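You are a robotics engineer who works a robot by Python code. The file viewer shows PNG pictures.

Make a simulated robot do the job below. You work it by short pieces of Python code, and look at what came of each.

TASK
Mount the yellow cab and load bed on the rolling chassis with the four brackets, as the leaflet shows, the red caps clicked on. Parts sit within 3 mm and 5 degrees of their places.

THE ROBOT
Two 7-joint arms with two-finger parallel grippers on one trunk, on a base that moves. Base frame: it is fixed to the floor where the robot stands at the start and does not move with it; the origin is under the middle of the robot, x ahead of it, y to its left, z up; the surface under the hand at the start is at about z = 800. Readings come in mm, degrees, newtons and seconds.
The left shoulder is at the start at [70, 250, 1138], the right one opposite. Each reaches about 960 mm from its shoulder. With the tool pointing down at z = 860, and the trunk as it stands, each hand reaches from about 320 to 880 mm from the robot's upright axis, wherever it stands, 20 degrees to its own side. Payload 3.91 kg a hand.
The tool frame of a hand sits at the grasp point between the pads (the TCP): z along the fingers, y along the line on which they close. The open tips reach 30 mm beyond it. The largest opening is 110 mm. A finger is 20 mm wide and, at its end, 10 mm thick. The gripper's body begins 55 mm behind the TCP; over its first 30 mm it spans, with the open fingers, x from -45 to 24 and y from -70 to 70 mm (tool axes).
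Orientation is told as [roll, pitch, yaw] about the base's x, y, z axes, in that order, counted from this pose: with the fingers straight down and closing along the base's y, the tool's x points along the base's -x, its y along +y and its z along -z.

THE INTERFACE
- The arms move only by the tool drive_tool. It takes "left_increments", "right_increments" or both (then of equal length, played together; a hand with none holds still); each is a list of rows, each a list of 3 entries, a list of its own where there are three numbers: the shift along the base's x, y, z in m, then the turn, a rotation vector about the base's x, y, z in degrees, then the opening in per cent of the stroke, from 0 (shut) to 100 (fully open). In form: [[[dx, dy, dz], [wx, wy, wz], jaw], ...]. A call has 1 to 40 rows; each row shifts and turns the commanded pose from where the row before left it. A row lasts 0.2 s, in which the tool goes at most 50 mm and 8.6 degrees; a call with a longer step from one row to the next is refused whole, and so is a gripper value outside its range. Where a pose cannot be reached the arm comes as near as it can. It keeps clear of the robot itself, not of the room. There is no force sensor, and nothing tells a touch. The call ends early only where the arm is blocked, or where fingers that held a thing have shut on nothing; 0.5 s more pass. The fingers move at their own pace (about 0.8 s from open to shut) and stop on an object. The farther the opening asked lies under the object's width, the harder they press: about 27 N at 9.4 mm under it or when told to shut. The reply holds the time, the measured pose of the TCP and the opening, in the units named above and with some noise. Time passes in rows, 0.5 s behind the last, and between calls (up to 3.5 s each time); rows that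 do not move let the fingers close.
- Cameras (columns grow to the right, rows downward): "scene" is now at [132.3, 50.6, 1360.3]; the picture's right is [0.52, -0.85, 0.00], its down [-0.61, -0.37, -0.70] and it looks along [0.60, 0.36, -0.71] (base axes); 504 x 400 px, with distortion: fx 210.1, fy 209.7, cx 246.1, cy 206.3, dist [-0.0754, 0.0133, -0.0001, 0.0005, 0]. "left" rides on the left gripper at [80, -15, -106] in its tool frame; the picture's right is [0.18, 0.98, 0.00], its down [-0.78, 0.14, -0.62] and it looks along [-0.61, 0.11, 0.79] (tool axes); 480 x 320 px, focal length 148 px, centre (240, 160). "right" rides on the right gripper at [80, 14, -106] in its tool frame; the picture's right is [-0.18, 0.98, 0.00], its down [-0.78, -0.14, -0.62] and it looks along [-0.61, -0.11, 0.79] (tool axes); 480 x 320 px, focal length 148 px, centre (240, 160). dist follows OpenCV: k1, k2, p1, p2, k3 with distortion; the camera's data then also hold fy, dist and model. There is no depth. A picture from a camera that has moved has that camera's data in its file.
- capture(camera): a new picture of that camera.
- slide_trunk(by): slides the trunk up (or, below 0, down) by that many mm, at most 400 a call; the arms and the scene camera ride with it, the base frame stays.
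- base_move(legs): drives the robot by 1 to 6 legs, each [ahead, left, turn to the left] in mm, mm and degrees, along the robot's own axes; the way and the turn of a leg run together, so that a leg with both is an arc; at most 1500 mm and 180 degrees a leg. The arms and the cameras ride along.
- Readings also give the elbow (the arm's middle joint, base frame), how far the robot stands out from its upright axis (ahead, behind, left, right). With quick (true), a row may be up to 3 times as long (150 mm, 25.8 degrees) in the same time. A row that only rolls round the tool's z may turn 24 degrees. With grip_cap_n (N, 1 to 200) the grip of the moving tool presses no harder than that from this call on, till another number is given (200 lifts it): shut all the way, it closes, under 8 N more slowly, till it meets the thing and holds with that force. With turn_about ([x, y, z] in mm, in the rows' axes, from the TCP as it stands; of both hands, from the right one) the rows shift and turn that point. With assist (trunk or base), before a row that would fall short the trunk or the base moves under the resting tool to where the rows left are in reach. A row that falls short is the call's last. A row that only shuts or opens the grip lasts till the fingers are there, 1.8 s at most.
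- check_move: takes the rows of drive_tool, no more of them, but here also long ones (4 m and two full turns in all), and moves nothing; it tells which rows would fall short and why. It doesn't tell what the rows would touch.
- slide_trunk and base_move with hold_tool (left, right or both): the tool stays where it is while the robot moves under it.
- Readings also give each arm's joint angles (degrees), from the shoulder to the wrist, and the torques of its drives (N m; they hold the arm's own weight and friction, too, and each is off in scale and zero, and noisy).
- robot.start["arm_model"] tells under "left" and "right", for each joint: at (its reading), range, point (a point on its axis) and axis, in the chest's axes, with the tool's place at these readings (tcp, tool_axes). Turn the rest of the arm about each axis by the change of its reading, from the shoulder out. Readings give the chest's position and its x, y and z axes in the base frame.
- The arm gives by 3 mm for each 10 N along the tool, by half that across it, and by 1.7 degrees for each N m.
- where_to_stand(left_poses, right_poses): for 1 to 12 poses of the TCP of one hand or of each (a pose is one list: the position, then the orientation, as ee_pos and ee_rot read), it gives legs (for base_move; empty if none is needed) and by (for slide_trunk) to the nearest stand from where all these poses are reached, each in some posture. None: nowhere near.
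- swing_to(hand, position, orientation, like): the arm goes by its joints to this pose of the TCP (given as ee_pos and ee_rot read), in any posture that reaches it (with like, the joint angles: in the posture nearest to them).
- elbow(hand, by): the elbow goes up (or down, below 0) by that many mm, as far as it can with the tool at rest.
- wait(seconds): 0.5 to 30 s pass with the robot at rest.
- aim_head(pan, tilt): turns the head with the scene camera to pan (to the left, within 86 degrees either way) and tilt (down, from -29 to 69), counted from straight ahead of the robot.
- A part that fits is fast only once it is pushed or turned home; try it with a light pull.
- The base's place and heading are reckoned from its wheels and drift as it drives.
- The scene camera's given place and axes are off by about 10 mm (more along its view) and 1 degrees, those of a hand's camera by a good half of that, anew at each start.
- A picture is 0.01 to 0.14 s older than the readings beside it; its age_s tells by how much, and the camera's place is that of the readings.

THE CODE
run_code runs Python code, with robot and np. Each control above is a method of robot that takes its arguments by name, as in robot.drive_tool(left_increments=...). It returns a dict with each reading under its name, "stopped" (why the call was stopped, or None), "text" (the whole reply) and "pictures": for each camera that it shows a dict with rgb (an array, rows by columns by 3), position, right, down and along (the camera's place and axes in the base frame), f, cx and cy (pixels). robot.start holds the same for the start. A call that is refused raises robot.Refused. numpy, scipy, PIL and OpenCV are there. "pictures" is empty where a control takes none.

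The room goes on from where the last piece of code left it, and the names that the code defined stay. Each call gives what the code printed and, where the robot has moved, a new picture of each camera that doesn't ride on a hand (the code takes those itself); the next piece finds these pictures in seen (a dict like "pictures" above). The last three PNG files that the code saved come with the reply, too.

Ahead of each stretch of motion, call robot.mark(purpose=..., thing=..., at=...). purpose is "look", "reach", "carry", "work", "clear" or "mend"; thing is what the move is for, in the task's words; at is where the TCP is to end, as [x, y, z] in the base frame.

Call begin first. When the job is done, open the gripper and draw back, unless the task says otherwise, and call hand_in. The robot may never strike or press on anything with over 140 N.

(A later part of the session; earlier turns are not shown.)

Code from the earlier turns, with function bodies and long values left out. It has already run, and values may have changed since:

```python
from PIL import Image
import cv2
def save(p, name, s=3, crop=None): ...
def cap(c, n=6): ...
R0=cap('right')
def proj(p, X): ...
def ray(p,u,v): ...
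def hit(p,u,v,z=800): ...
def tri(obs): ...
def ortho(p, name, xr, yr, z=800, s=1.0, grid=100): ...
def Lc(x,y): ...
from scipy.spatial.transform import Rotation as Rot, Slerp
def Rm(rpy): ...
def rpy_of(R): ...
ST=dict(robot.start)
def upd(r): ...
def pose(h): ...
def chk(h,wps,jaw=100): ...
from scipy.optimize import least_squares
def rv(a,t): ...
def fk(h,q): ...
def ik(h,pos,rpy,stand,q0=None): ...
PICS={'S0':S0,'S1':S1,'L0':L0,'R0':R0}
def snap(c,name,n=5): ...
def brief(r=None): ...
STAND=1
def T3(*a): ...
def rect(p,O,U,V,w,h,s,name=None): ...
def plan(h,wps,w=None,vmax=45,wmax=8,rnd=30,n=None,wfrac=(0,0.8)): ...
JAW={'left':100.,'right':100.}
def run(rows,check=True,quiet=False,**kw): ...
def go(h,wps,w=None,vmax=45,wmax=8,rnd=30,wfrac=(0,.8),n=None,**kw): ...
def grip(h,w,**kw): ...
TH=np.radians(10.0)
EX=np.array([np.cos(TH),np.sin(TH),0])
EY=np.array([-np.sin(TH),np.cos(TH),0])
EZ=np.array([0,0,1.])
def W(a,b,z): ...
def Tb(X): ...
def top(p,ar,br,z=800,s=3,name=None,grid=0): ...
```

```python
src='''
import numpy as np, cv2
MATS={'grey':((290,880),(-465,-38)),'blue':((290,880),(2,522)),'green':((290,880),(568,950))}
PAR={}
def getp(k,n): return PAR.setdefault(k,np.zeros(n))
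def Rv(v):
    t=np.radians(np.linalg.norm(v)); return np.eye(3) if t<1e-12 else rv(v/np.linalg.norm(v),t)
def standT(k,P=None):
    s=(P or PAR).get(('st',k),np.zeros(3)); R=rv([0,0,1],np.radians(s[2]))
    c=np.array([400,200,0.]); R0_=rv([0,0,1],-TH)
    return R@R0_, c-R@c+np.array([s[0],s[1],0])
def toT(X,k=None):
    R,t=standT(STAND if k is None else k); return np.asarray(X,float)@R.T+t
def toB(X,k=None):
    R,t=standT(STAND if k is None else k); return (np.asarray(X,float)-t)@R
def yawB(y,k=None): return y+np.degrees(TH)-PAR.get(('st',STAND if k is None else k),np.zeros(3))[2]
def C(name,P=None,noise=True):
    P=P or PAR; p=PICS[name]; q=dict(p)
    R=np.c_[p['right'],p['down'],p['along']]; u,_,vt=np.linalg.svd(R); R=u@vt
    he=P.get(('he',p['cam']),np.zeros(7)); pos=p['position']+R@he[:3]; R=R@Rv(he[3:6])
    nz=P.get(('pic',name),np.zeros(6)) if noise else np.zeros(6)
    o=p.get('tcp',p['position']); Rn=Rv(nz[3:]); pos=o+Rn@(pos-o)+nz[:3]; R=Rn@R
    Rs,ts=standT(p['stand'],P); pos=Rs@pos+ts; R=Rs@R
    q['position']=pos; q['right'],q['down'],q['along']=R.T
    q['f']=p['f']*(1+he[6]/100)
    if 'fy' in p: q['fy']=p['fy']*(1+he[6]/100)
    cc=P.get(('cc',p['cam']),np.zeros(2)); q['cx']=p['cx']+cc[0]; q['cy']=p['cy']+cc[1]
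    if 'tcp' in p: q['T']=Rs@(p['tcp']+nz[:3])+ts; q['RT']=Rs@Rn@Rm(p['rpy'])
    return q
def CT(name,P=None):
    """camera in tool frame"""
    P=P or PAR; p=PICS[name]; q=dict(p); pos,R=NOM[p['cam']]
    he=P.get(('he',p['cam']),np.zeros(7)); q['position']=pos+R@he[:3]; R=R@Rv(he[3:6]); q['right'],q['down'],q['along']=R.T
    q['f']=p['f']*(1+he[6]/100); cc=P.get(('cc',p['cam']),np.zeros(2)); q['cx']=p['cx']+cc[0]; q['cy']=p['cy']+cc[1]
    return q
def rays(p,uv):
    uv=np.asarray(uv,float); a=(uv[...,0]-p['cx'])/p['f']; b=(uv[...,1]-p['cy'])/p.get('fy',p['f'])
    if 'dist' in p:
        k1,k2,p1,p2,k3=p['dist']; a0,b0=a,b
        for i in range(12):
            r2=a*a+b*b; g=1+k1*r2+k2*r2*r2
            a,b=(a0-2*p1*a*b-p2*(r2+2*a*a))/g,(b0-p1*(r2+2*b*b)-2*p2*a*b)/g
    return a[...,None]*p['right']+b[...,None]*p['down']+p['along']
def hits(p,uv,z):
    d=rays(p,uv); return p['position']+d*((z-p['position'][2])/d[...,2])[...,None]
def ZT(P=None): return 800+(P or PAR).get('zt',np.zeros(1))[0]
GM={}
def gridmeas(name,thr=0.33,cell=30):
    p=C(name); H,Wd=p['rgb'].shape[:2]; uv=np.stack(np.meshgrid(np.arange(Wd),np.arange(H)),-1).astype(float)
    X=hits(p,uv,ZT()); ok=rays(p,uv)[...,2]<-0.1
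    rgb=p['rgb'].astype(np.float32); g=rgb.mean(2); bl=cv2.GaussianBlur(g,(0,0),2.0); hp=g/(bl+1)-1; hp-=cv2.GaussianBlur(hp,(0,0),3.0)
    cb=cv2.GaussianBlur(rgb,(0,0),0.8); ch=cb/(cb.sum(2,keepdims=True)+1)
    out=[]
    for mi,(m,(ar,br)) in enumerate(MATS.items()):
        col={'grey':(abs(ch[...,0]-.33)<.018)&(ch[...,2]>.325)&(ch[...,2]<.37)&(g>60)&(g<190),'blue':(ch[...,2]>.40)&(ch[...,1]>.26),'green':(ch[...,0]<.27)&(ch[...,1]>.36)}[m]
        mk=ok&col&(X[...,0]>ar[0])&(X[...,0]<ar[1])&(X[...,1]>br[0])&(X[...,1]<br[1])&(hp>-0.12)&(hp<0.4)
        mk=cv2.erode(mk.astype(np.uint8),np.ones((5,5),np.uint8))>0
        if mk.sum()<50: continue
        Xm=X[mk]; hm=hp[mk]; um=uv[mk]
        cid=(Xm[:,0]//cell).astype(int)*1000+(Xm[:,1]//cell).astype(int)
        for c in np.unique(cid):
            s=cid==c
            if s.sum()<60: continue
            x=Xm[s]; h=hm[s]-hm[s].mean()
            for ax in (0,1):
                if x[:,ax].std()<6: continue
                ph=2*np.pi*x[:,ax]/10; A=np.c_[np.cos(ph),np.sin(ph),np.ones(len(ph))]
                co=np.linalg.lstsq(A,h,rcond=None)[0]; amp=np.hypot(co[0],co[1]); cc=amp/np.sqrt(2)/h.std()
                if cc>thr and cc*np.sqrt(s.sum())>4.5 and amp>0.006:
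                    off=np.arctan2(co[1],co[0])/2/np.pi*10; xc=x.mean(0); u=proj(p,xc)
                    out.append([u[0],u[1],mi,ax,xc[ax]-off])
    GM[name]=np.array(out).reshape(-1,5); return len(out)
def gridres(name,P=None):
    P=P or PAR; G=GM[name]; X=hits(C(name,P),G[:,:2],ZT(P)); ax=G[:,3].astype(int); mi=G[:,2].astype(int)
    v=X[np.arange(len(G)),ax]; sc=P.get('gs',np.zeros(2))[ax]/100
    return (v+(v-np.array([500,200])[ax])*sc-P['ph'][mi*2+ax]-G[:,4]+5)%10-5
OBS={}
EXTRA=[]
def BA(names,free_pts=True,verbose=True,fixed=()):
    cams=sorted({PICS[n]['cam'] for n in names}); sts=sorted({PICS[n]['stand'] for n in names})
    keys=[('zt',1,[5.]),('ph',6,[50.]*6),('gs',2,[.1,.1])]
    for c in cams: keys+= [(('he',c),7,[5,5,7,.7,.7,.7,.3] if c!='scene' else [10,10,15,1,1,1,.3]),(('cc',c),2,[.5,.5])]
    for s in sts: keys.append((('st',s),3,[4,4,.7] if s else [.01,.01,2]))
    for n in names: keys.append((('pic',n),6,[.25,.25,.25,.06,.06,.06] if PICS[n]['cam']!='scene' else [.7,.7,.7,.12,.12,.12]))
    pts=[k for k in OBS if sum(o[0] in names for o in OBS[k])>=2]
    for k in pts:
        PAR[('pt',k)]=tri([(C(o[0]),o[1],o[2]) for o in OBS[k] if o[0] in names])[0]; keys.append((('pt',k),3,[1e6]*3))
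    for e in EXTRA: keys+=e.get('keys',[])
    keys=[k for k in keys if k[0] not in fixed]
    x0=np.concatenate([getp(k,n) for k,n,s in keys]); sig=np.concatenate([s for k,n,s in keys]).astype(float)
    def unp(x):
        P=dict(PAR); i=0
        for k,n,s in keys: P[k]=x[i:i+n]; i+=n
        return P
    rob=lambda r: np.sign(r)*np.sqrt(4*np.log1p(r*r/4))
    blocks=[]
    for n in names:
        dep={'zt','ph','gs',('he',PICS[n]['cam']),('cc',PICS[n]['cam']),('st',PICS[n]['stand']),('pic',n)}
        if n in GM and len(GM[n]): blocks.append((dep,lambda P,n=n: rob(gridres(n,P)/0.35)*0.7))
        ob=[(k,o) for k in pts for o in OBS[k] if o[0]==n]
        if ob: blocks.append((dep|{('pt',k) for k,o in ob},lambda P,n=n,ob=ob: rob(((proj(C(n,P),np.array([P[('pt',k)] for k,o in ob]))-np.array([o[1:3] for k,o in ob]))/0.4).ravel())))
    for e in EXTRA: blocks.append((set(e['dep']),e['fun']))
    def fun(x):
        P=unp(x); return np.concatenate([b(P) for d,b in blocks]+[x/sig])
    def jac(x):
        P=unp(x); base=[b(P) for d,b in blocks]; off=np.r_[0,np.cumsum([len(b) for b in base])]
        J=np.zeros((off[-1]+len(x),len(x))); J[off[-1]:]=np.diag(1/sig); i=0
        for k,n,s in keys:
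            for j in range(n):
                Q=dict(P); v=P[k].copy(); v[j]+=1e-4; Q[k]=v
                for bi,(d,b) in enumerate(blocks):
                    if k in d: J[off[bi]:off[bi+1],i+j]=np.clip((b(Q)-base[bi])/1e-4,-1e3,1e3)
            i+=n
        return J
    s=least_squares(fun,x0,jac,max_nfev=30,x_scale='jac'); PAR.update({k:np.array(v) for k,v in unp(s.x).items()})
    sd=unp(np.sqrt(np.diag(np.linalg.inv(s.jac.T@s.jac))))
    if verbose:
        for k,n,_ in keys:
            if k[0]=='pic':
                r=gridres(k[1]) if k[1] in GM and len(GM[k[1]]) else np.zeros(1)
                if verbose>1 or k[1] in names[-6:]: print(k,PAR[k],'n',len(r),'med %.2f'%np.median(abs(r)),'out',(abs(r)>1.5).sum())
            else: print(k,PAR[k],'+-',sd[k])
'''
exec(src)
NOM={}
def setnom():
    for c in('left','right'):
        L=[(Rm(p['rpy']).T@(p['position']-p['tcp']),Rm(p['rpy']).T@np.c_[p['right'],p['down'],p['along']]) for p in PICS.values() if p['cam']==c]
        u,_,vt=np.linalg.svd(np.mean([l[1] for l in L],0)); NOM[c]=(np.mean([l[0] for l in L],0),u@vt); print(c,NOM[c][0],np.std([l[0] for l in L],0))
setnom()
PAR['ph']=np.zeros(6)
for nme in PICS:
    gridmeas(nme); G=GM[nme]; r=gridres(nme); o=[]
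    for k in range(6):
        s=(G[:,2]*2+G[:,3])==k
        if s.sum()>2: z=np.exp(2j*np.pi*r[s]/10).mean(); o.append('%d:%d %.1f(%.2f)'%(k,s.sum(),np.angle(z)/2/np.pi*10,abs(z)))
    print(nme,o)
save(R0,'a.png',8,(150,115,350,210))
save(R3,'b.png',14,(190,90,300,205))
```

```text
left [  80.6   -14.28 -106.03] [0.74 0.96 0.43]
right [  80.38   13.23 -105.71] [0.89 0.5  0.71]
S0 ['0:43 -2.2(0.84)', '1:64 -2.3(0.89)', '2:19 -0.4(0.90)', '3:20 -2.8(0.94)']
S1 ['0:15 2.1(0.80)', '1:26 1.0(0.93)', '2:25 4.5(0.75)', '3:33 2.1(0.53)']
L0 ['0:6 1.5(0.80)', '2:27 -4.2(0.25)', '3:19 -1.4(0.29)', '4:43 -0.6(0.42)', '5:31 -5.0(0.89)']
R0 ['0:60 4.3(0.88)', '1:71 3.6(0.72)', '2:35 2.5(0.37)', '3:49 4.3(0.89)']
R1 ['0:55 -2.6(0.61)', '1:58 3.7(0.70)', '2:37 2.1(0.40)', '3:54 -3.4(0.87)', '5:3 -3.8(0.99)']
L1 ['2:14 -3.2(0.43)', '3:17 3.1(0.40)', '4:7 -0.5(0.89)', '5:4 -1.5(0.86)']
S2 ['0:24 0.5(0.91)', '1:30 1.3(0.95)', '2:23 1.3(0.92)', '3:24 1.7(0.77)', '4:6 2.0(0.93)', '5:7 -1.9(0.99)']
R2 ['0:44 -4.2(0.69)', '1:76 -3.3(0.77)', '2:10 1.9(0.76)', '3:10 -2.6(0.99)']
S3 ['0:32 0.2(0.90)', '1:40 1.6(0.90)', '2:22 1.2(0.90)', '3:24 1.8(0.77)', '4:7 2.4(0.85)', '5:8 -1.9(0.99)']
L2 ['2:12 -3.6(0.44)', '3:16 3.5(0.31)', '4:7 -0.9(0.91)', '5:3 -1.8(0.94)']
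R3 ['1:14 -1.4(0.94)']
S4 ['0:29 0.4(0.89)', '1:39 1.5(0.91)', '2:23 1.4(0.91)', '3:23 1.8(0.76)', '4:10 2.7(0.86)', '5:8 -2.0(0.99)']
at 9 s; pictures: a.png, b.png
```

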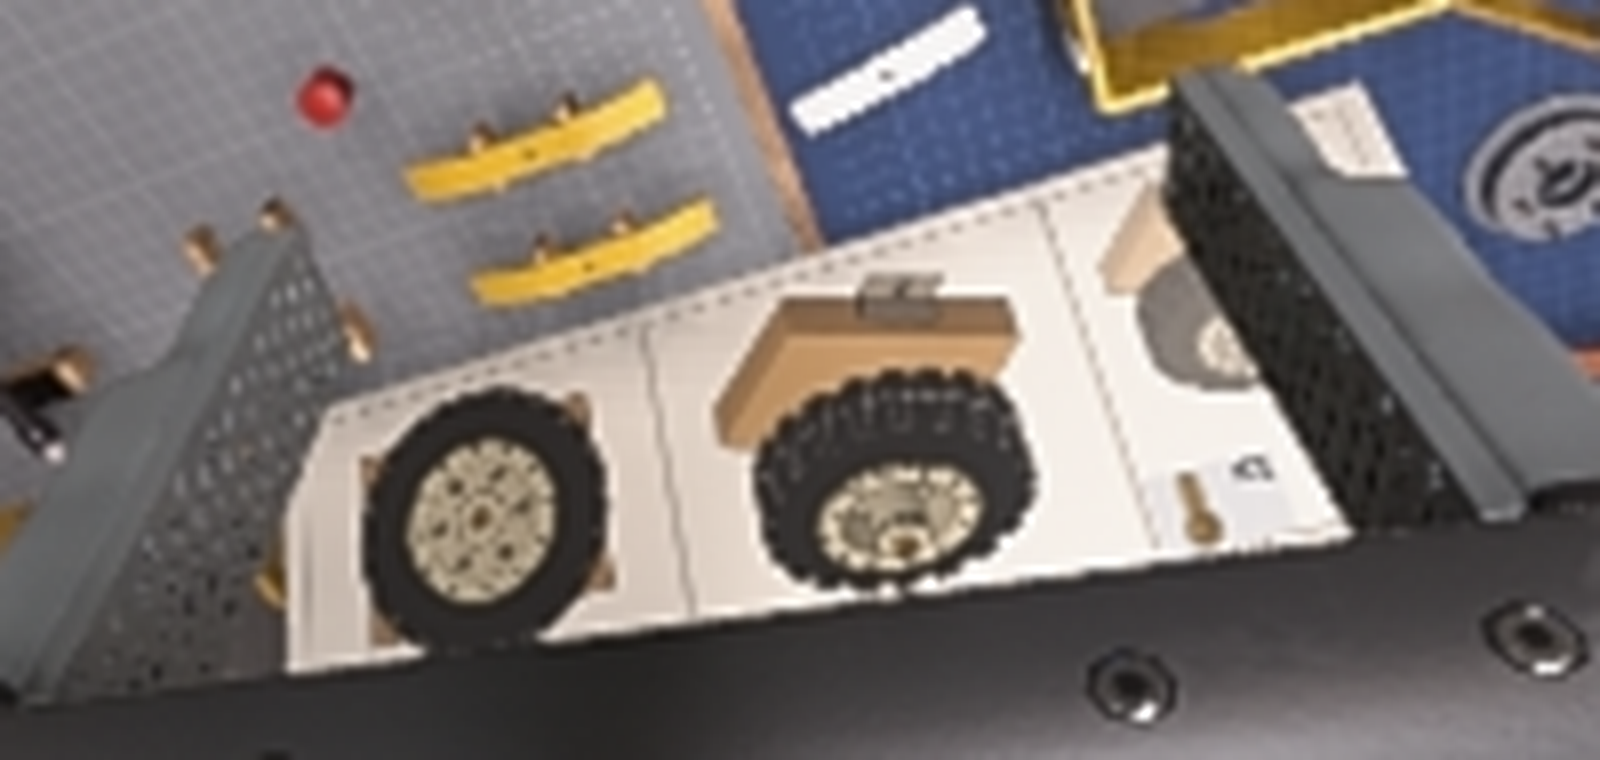

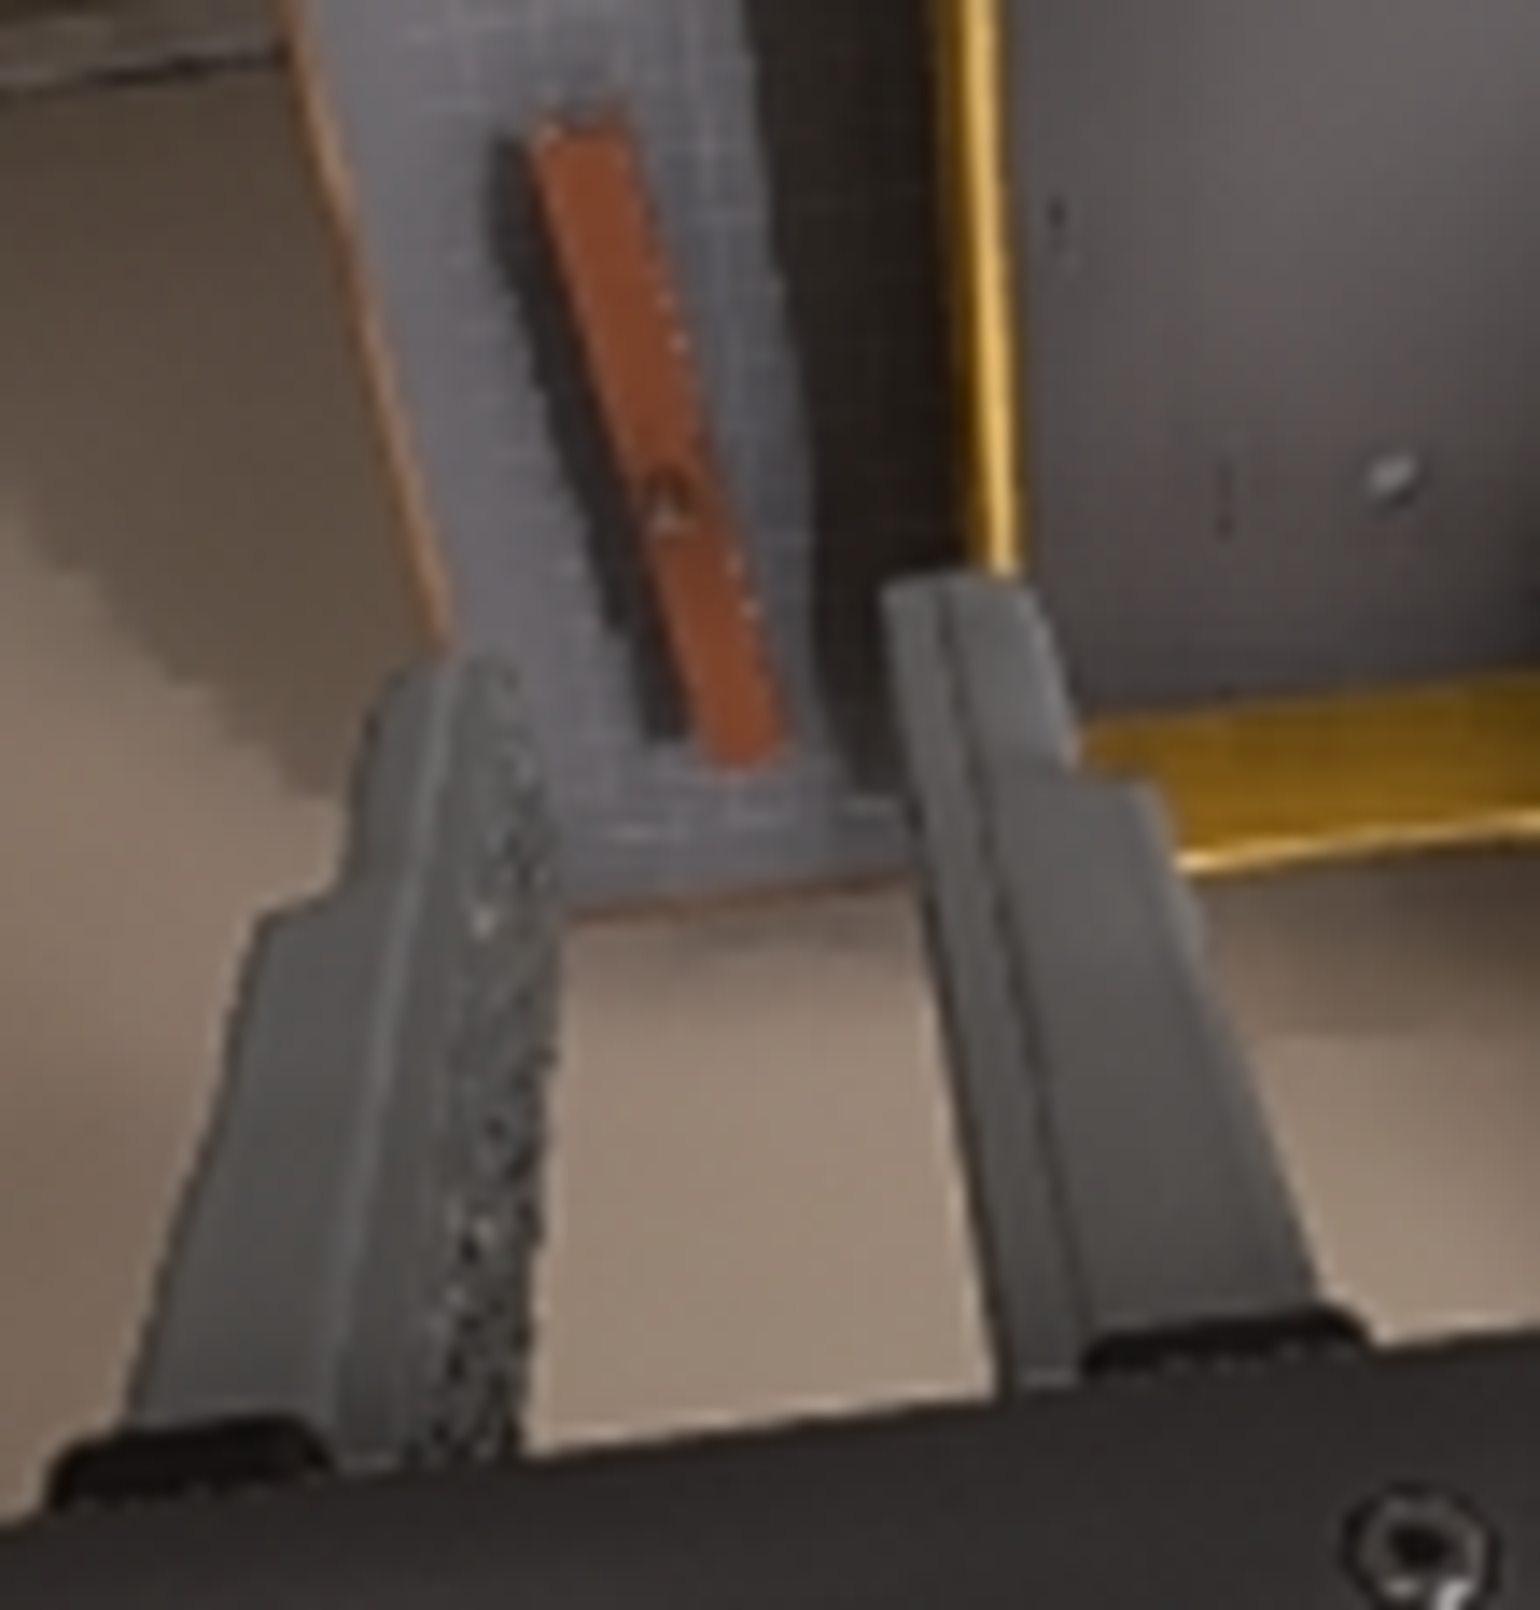

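```python
for k,p in PICS.items():
    if 'tcp' in p:
        Rt=Rm(p['rpy']); print(k,Rt.T@(p['position']-p['tcp']),Rot.from_matrix(Rt.T@np.c_[p['right'],p['down'],p['along']]@NOM[p['cam']][1].T).as_rotvec(degrees=True))
def blob(name,u,v,sign=-1,s=0.9,r=1.5):
    g=PICS[name]['rgb'].astype(np.float32)[...,:2].mean(2); d=sign*(cv2.GaussianBlur(g,(0,0),s)-cv2.GaussianBlur(g,(0,0),s*1.6))
    a,b=np.meshgrid(np.arange(-r,r+.01,.05),np.arange(-r,r+.01,.05))
    from scipy.ndimage import map_coordinates
    z=map_coordinates(d,[v+b,u+a],order=3); i=np.argmax(z); return u+a.flat[i],v+b.flat[i]
def add(k,refine=-1,**kw):
    for nme,(u,v) in kw.items():
        for nn in {'S2':['S2','S3','S4'],'L1':['L1','L2']}.get(nme,[nme]):
            if nn=='L2' and not refine: continue
            uu,vv=u/3-.5,v/3-.5
            if refine:
                a,b=blob(nn,uu,vv,refine)
                if max(abs(a-uu),abs(b-vv))>1.4: print('skip',k,nn); continue
                uu,vv=a,b
            OBS[k]=[o for o in OBS.get(k,[]) if o[0]!=nn]+[(nn,uu,vv)]
add('ws1',S0=(867,880),S1=(586,795),S2=(688,812),R0=(623,19),L0=(263,205),L1=(135,142))
add('ws2',R0=(783,371),R1=(588,380),R2=(1140,206))
add('gold',R0=(747,286),R1=(552,285),R2=(1203,16),S0=(886,728),S1=(528,657),S2=(670,657))
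add('hub',R0=(650,209),R1=(451,172),S0=(920,793),S1=(586,693),S2=(714,710),L0=(270,310),L1=(116,242))
add('y1',R0=(648,402),R1=(440,364),R2=(947,233)); add('y2',R0=(671,445),R1=(461,413),R2=(945,310))
add('cabhole',R0=(906,269),R1=(712,325),R2=(1403,33),S0=(790,680),S1=(414,674),S2=(562,639))
add('bedhole2',1,R2=(687,537),R3=(868,372))
add('axle',0,R2=(631,406),R3=(937,36),R0=(469,513),R1=(203,426))
add('splitBR',0,R1=(320,438),S1=(722,514),S0=(1143,707),L0=(225,463),R2=(739,397),R3=(1081,82))
add('pBR',0,R1=(988,190),S2=(360,713),S0=(599,687),L0=(626,317))
add('pBL',0,L1=(836,468),S0=(331,593),L0=(1022,319))
add('roof1',0,S0=(636,627),R0=(1310,32),R1=(972,253),S1=(197,727),S2=(368,641),L1=(433,410))
add('roof2',0,R0=(1061,137),L0=(461,378),R1=(795,263),L1=(324,385),S2=(477,638))
add('gold2',L0=(880,284),L1=(738,415),S2=(87,742),S0=(395,638))
add('splitTL',0,S0=(845,362),S1=(263,327),L1=(259,703)); add('splitTR',0,R1=(183,808),L0=(118,708))
GMs=dict(GM); GM.clear()
BA(list(PICS),verbose=2)
def phases(names):
  for nme in names:
    gridmeas(nme); G=GM[nme]; r=gridres(nme); o=[]
    for k in range(6):
        s=(G[:,2]*2+G[:,3])==k
        if s.sum()>2: z=np.exp(2j*np.pi*r[s]/10).mean(); o.append('%d:%d %.1f(%.2f)'%(k,s.sum(),np.angle(z)/2/np.pi*10,abs(z)))
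    print(nme,o)
phases(PICS)
```

```text
L0 [  80.68  -14.08 -105.83] [-0.01  0.02 -0.1 ]
R0 [  79.97   12.62 -105.04] [-0.03 -0.03  0.1 ]
R1 [  81.55   12.86 -106.72] [ 0.06 -0.04 -0.1 ]
L1 [  79.64  -13.23 -105.64] [ 0.08 -0.07  0.01]
R2 [  79.18   13.78 -106.02] [ 0.01 -0.04 -0.02]
L2 [  81.46  -15.54 -106.63] [-0.07  0.04  0.1 ]
R3 [  80.82   13.67 -105.04] [-0.04  0.11  0.02]
skip gold S0
skip gold S1
skip gold S2
skip gold S3
skip gold S4
skip y1 R0
skip y2 R0
skip y2 R1
skip cabhole R2
skip gold2 L1
skip gold2 L2
skip gold2 S0
zt [0.] +- [5.]
ph [0. 0. 0. 0. 0. 0.] +- [50. 50. 50. 50. 50. 50.]
gs [0. 0.] +- [0.1 0.1]
('he', 'left') [ 4.79 -3.07 -7.26 -0.79 -1.02  0.03  0.01] +- [3.59 3.26 4.18 0.3  0.23 0.18 0.29]
('cc', 'left') [-0.33 -0.17] +- [0.47 0.47]
('he', 'right') [-0.64  0.8   3.65  0.09  0.2   0.38  0.06] +- [2.49 3.16 3.94 0.34 0.16 0.15 0.29]
('cc', 'right') [-0.15 -0.21] +- [0.45 0.47]
('he', 'scene') [ 0.99 -2.4   1.51  0.15  0.04 -0.57 -0.05] +- [2.69 4.07 4.1  0.32 0.21 0.16 0.29]
('cc', 'scene') [-0.06 -0.13] +- [0.48 0.48]
('st', 0) [-0.    0.    0.39] +- [0.01 0.01 0.67]
('st', 1) [ 0.58 -1.77 -0.04] +- [0.73 0.83 0.66]
('pic', 'S0') [-0.06 -0.   -0.09  0.1   0.07 -0.11] n 1 med 0.00 out 0
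('pic', 'S1') [ 0.26 -0.19 -0.37 -0.1   0.03 -0.07] n 1 med 0.00 out 0
('pic', 'L0') [ 0.01 -0.05 -0.03 -0.02 -0.01 -0.  ] n 1 med 0.00 out 0
('pic', 'R0') [-0.04  0.08  0.04  0.03  0.01  0.03] n 1 med 0.00 out 0
('pic', 'R1') [ 0.08 -0.08 -0.04 -0.03 -0.03 -0.03] n 1 med 0.00 out 0
('pic', 'L1') [-0.06  0.02  0.05 -0.01  0.01 -0.02] n 1 med 0.00 out 0
('pic', 'S2') [ 0.01 -0.16  0.14 -0.   -0.01  0.04] n 1 med 0.00 out 0
('pic', 'R2') [ 0.01  0.03 -0.01  0.01  0.   -0.  ] n 1 med 0.00 out 0
('pic', 'S3') [-0.1   0.1   0.16 -0.01 -0.01  0.07] n 1 med 0.00 out 0
('pic', 'L2') [ 0.02  0.03 -0.01  0.02 -0.    0.02] n 1 med 0.00 out 0
('pic', 'R3') [-0.01 -0.02  0.01  0.    0.    0.  ] n 1 med 0.00 out 0
('pic', 'S4') [-0.14  0.12  0.16  0.   -0.01  0.09] n 1 med 0.00 out 0
('pt', 'ws1') [394.63   0.36 802.  ] +- [3.42 2.   4.67]
('pt', 'ws2') [637.9   28.58 803.78] +- [3.7  3.6  4.62]
('pt', 'gold') [553.28  22.38 820.36] +- [3.56 2.83 4.46]
('pt', 'hub') [483.72 -23.12 828.47] +- [3.75 2.32 4.61]
('pt', 'y1') [618.43 -91.43 814.83] +- [4.5  3.43 4.58]
('pt', 'cabhole') [589.92 141.59 799.91] +- [3.49 3.17 5.14]
('pt', 'bedhole2') [ 838.39 -335.59  800.79] +- [6.82 5.7  5.43]
('pt', 'axle') [ 673.52 -323.61  821.17] +- [6.65 3.94 4.51]
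('pt', 'splitBR') [ 697.95 -244.25  803.48] +- [5.84 4.22 4.47]
('pt', 'pBR') [495.7  333.16 806.54] +- [3.38 2.88 5.06]
('pt', 'pBL') [493.62 751.99 805.27] +- [7.64 6.77 7.79]
('pt', 'roof1') [518.3  288.43 898.43] +- [3.03 2.84 4.65]
('pt', 'roof2') [521.76 189.67 897.72] +- [2.82 2.6  4.58]
('pt', 'gold2') [454.07 593.09 825.31] +- [5.53 4.54 5.95]
('pt', 'splitTL') [ 846.13  176.98 1064.62] +- [4.5  5.89 4.9 ]
('pt', 'splitTR') [ 854.68 -248.21 1061.01] +- [13.19 14.04  5.76]
S0 ['0:41 -2.2(0.78)', '1:64 -4.2(0.73)', '2:21 -4.7(0.72)', '3:20 -4.3(0.92)']
S1 ['0:18 -3.3(0.86)', '1:29 -4.1(0.76)', '2:23 4.1(0.70)', '3:31 -4.1(0.92)']
L0 ['0:9 -1.6(0.86)', '2:21 -4.2(0.50)', '3:17 -3.3(0.82)', '4:39 -0.2(0.63)', '5:33 3.5(0.69)']
R0 ['0:58 -0.7(0.70)', '1:69 -1.6(0.78)', '2:38 -3.4(0.30)', '3:46 -3.4(0.92)']
R1 ['0:53 -1.4(0.81)', '1:56 -2.1(0.89)', '2:33 -4.6(0.67)', '3:53 -3.1(0.96)', '5:4 -3.0(0.99)']
L1 ['2:13 -4.4(0.87)', '3:20 -1.0(0.78)', '4:6 3.6(0.95)', '5:4 -4.4(0.88)']
S2 ['0:28 -3.8(0.86)', '1:37 -3.9(0.81)', '2:25 4.1(0.76)', '3:25 -3.5(0.89)', '4:7 0.2(0.88)', '5:7 -1.4(1.00)']
R2 ['0:52 -1.3(0.85)', '1:74 -3.5(0.93)', '2:10 -4.2(0.84)', '3:10 -4.0(0.99)']
S3 ['0:36 -3.4(0.77)', '1:38 -3.7(0.74)', '2:25 3.9(0.76)', '3:26 -3.1(0.89)', '4:8 -0.0(0.93)', '5:6 -1.1(1.00)']
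L2 ['2:12 4.9(0.86)', '3:19 -1.3(0.77)', '4:8 3.3(0.91)', '5:4 -3.9(0.98)']
R3 ['0:3 -1.5(0.99)', '1:15 -2.3(0.93)']
S4 ['0:34 -3.4(0.76)', '1:41 -3.5(0.76)', '2:26 4.0(0.76)', '3:24 -3.1(0.88)', '4:8 -0.2(0.92)', '5:6 -1.0(1.00)']
at 9 s; pictures: none, as the robot has not moved
```

```python
def fixcam(p):
    if 'tcp' in p and 'raw' not in p:
        p['raw']=(p['position'],p['right'],p['down'],p['along']); Rt=Rm(p['rpy']); pos,R=NOM[p['cam']]
        p['position']=p['tcp']+Rt@pos; p['right'],p['down'],p['along']=(Rt@R).T
for p in PICS.values(): fixcam(p)
_snap=snap
def snap(c,name,n=5):
    p=_snap(c,name,n); fixcam(p); return p
GM.clear(); BA(list(PICS),verbose=0)
for nme in PICS: gridmeas(nme)
b0=PAR[('st',0)].copy(); b1=PAR[('st',1)].copy(); best=[]
for d in np.arange(-1.2,1.2,.05):
    PAR[('st',0)]=b0+[0,0,d]; PAR[('st',1)]=b1+[0,0,d]; z=np.zeros(6,complex)
    for nme in PICS:
        G=GM[nme]; np.add.at(z,(G[:,2]*2+G[:,3]).astype(int),np.exp(2j*np.pi*gridres(nme)/10))
    best.append((abs(z).sum(),d,np.angle(z)/2/np.pi*10))
sc,d,ph=max(best,key=lambda b:b[0]); print(sc,d,ph,sum(len(g) for g in GM.values()))
PAR[('st',0)]=b0+[0,0,d]; PAR[('st',1)]=b1+[0,0,d]; PAR['ph']=ph
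BA(list(PICS),verbose=0)
for nme in PICS: gridmeas(nme)
BA(list(PICS),verbose=2); phases(PICS)
```

```text
834.2531230149411 -0.4499999999999993 [ 3.84  0.45  3.29 -0.5   2.86  0.86] 1430
zt [-2.28] +- [3.07]
ph [ 2.95 -0.45  2.97 -0.42  2.86 -0.33] +- [1.1  1.27 1.1  1.27 1.1  1.28]
gs [-0.2  -0.06] +- [0.07 0.06]
('he', 'left') [ 6.04 -1.81 -9.31 -0.62 -0.93  0.11 -0.09] +- [1.42 2.17 2.79 0.11 0.06 0.06 0.24]
('cc', 'left') [-0.68  0.25] +- [0.23 0.32]
('he', 'right') [ 0.37 -4.88  1.2  -0.08  0.06  0.53  0.06] +- [1.31 2.11 2.61 0.1  0.05 0.06 0.21]
('cc', 'right') [-0.74 -0.9 ] +- [0.12 0.27]
('he', 'scene') [-3.49  3.67  3.49  0.49  0.15 -0.47 -0.24] +- [1.2  2.17 2.78 0.11 0.07 0.07 0.18]
('cc', 'scene') [-0.3  -0.31] +- [0.17 0.37]
('st', 0) [-0.   0.  -0.1] +- [0.01 0.01 0.07]
('st', 1) [ 1.08 -1.2  -0.29] +- [0.45 0.37 0.06]
('pic', 'S0') [0.05 1.02 0.33 0.06 0.02 0.05] n 142 med 0.17 out 0
('pic', 'S1') [-0.04 -0.46  0.33 -0.05  0.08  0.  ] n 99 med 0.17 out 0
('pic', 'L0') [-0.05  0.21 -0.06  0.03  0.    0.03] n 123 med 0.36 out 0
('pic', 'R0') [ 0.05 -0.27  0.01  0.07 -0.01 -0.  ] n 213 med 0.13 out 0
('pic', 'R1') [-0.02 -0.24 -0.03 -0.1  -0.02 -0.02] n 215 med 0.16 out 0
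('pic', 'L1') [ 0.2   0.18  0.2   0.03 -0.1   0.02] n 40 med 0.23 out 0
('pic', 'S2') [-0.21 -0.14 -0.23  0.01 -0.01 -0.01] n 130 med 0.16 out 0
('pic', 'R2') [ 0.23  0.45  0.09  0.05 -0.03  0.  ] n 138 med 0.15 out 0
('pic', 'S3') [-0.17 -0.14 -0.19  0.   -0.01 -0.01] n 145 med 0.16 out 0
('pic', 'L2') [-0.1  -0.35 -0.13 -0.06  0.08 -0.06] n 41 med 0.29 out 0
('pic', 'R3') [-0.24  0.01 -0.08 -0.02  0.03  0.02] n 18 med 0.14 out 0
('pic', 'S4') [-0.22 -0.17 -0.18  0.01  0.   -0.  ] n 141 med 0.18 out 0
('pt', 'ws1') [390.11   3.96 803.71] +- [1.12 1.32 3.14]
('pt', 'ws2') [633.96  30.21 803.74] +- [1.28 1.41 3.25]
('pt', 'gold') [549.13  24.65 819.69] +- [1.17 1.37 3.18]
('pt', 'hub') [478.89 -20.12 829.18] +- [1.14 1.34 3.14]
('pt', 'y1') [613.47 -89.31 814.6 ] +- [1.28 1.4  3.31]
('pt', 'cabhole') [587.02 143.05 799.68] +- [1.61 1.42 3.65]
('pt', 'bedhole2') [ 834.53 -334.96  799.61] +- [1.86 1.5  3.78]
('pt', 'axle') [ 668.07 -322.5   820.01] +- [1.22 1.37 3.18]
('pt', 'splitBR') [ 693.28 -243.21  802.26] +- [1.22 1.36 3.14]
('pt', 'pBR') [494.69 334.86 805.56] +- [1.29 1.58 3.44]
('pt', 'pBL') [498.1  758.72 799.94] +- [2.31 3.6  5.06]
('pt', 'roof1') [515.47 289.39 899.03] +- [1.17 1.4  3.13]
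('pt', 'roof2') [518.42 191.44 898.21] +- [1.2  1.33 3.15]
('pt', 'gold2') [457.9  598.6  819.21] +- [1.42 2.15 3.53]
('pt', 'splitTL') [ 843.78  176.72 1063.87] +- [2.5  1.49 3.21]
('pt', 'splitTR') [ 844.47 -245.48 1061.24] +- [7.5  8.36 3.91]
S0 ['0:42 -0.0(0.96)', '1:62 -0.0(0.99)', '2:19 0.0(0.98)', '3:21 0.0(0.98)']
S1 ['0:15 0.0(0.96)', '1:28 0.0(0.99)', '2:21 -0.0(0.98)', '3:30 -0.0(0.99)']
L0 ['0:7 0.2(0.94)', '2:24 0.1(0.94)', '3:16 -0.0(0.99)', '4:41 0.1(0.94)', '5:37 0.0(0.97)']
R0 ['0:61 0.0(0.96)', '1:68 0.0(1.00)', '2:37 -0.0(0.98)', '3:44 -0.0(0.99)']
R1 ['0:59 -0.0(0.94)', '1:60 0.0(0.99)', '2:35 0.1(0.98)', '3:53 -0.0(0.99)', '5:4 0.2(0.99)']
L1 ['2:10 0.1(0.95)', '3:17 -0.1(0.98)', '4:8 0.2(0.92)', '5:6 -0.1(0.96)']
S2 ['0:25 0.0(0.95)', '1:37 0.0(0.99)', '2:27 0.0(0.97)', '3:26 0.0(0.99)', '4:7 -0.1(0.93)', '5:7 -0.0(0.99)']
R2 ['0:46 -0.0(0.99)', '1:72 -0.0(0.99)', '2:11 -0.0(0.96)', '3:10 0.1(1.00)']
S3 ['0:35 0.0(0.95)', '1:43 0.0(0.99)', '2:24 -0.0(0.97)', '3:26 0.0(0.99)', '4:8 0.0(0.95)', '5:8 -0.0(0.99)']
L2 ['2:10 0.0(0.96)', '3:17 0.1(0.98)', '4:7 0.2(0.95)', '5:5 0.1(0.96)']
R3 ['0:3 -0.0(1.00)', '1:15 0.0(0.98)']
S4 ['0:34 0.0(0.94)', '1:40 0.0(0.99)', '2:25 0.0(0.97)', '3:26 0.0(0.99)', '4:8 0.0(0.95)', '5:7 0.1(0.99)']
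at 9 s; pictures: none, as the robot has not moved
```

```python
src=src.replace("q['cx']=p['cx']+cc[0]; q['cy']=p['cy']+cc[1]","q['cx']=p['cx']+cc[0]-.5; q['cy']=p['cy']+cc[1]-.5").replace("P['ph'][mi*2+ax]","P['ph'][ax]").replace("(('cc',c),2,[.5,.5])","(('cc',c),2,[.15,.15])").replace("('gs',2,[.1,.1])","('gs',2,[.03,.03])").replace("[5,5,7,.7,.7,.7,.3]","[5,5,7,.7,.7,.7,.2]").replace("[.25,.25,.25,.06,.06,.06]","[.3,.3,.3,.07,.07,.07]")
def reload():
    keep={k:globals()[k] for k in('PAR','GM','OBS','EXTRA')}; exec(src,globals()); globals().update(keep)
reload()
for c in('left','right','scene'): PAR[('cc',c)]+=.5
BA(list(PICS),verbose=0)
for k in PAR:
    if k[0] in('he','cc','st') or k in('zt','gs'): print(k,PAR[k])
def fing(name,s=9):
    q=CT(name); w=q['width']; ims=[]
    for sg in(-1,1):
        im=np.ascontiguousarray(rect(q,[-25,sg*w/2,-45],[1,0,0],[0,0,1],55,90,s)); im=np.clip(255*(im/255.)**0.6,0,255).astype(np.uint8)
        for x in(-10,0,10): cv2.line(im,((x+25)*s,0),((x+25)*s,90*s),(0,255,255),1)
        for z in(-30,0,30): cv2.line(im,(0,(z+45)*s),(55*s,(z+45)*s),(0,255,255),1)
        ims.append(im)
    return np.hstack(ims)
Image.fromarray(np.hstack([fing('R0'),fing('R1')])).save('a.png')
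Image.fromarray(np.hstack([fing('L0'),fing('L1')])).save('b.png')
def fingx(name,x=10,s=9):
    q=CT(name); w=q['width']; im=np.ascontiguousarray(rect(q,[x,-80,-40],[0,1,0],[0,0,1],160,80,s)); im=np.clip(255*(im/255.)**0.6,0,255).astype(np.uint8)
    for y in(-w/2-10,-w/2,w/2,w/2+10): cv2.line(im,(int((y+80)*s),0),(int((y+80)*s),90*s),(0,255,255),1)
    for z in(0,30): cv2.line(im,(0,(z+40)*s),(160*s,(z+40)*s),(0,255,255),1)
    return im[20*s:]
Image.fromarray(np.vstack([fingx('R1'),fingx('R2'),fingx('R3')])).save('c.png')
print(CT('R0')['position'],CT('L0')['position'])
```

```text
zt [-1.62]
gs [-0.03  0.01]
('he', 'left') [ 5.35 -2.73 -8.57 -0.52 -0.92  0.09 -0.2 ]
('cc', 'left') [-0.08  0.13]
('he', 'right') [ 0.18 -4.09  0.97 -0.1   0.09  0.5   0.03]
('cc', 'right') [-0.09 -0.11]
('he', 'scene') [-3.23  2.51  3.6   0.47  0.14 -0.49 -0.23]
('cc', 'scene') [ 0.07 -0.03]
('st', 0) [-0.    0.   -0.13]
('st', 1) [ 0.83 -1.23 -0.31]
[  82.93   13.88 -102.42] [  88.86  -10.34 -111.11]
at 9 s; pictures: a.png, b.png, c.png
```

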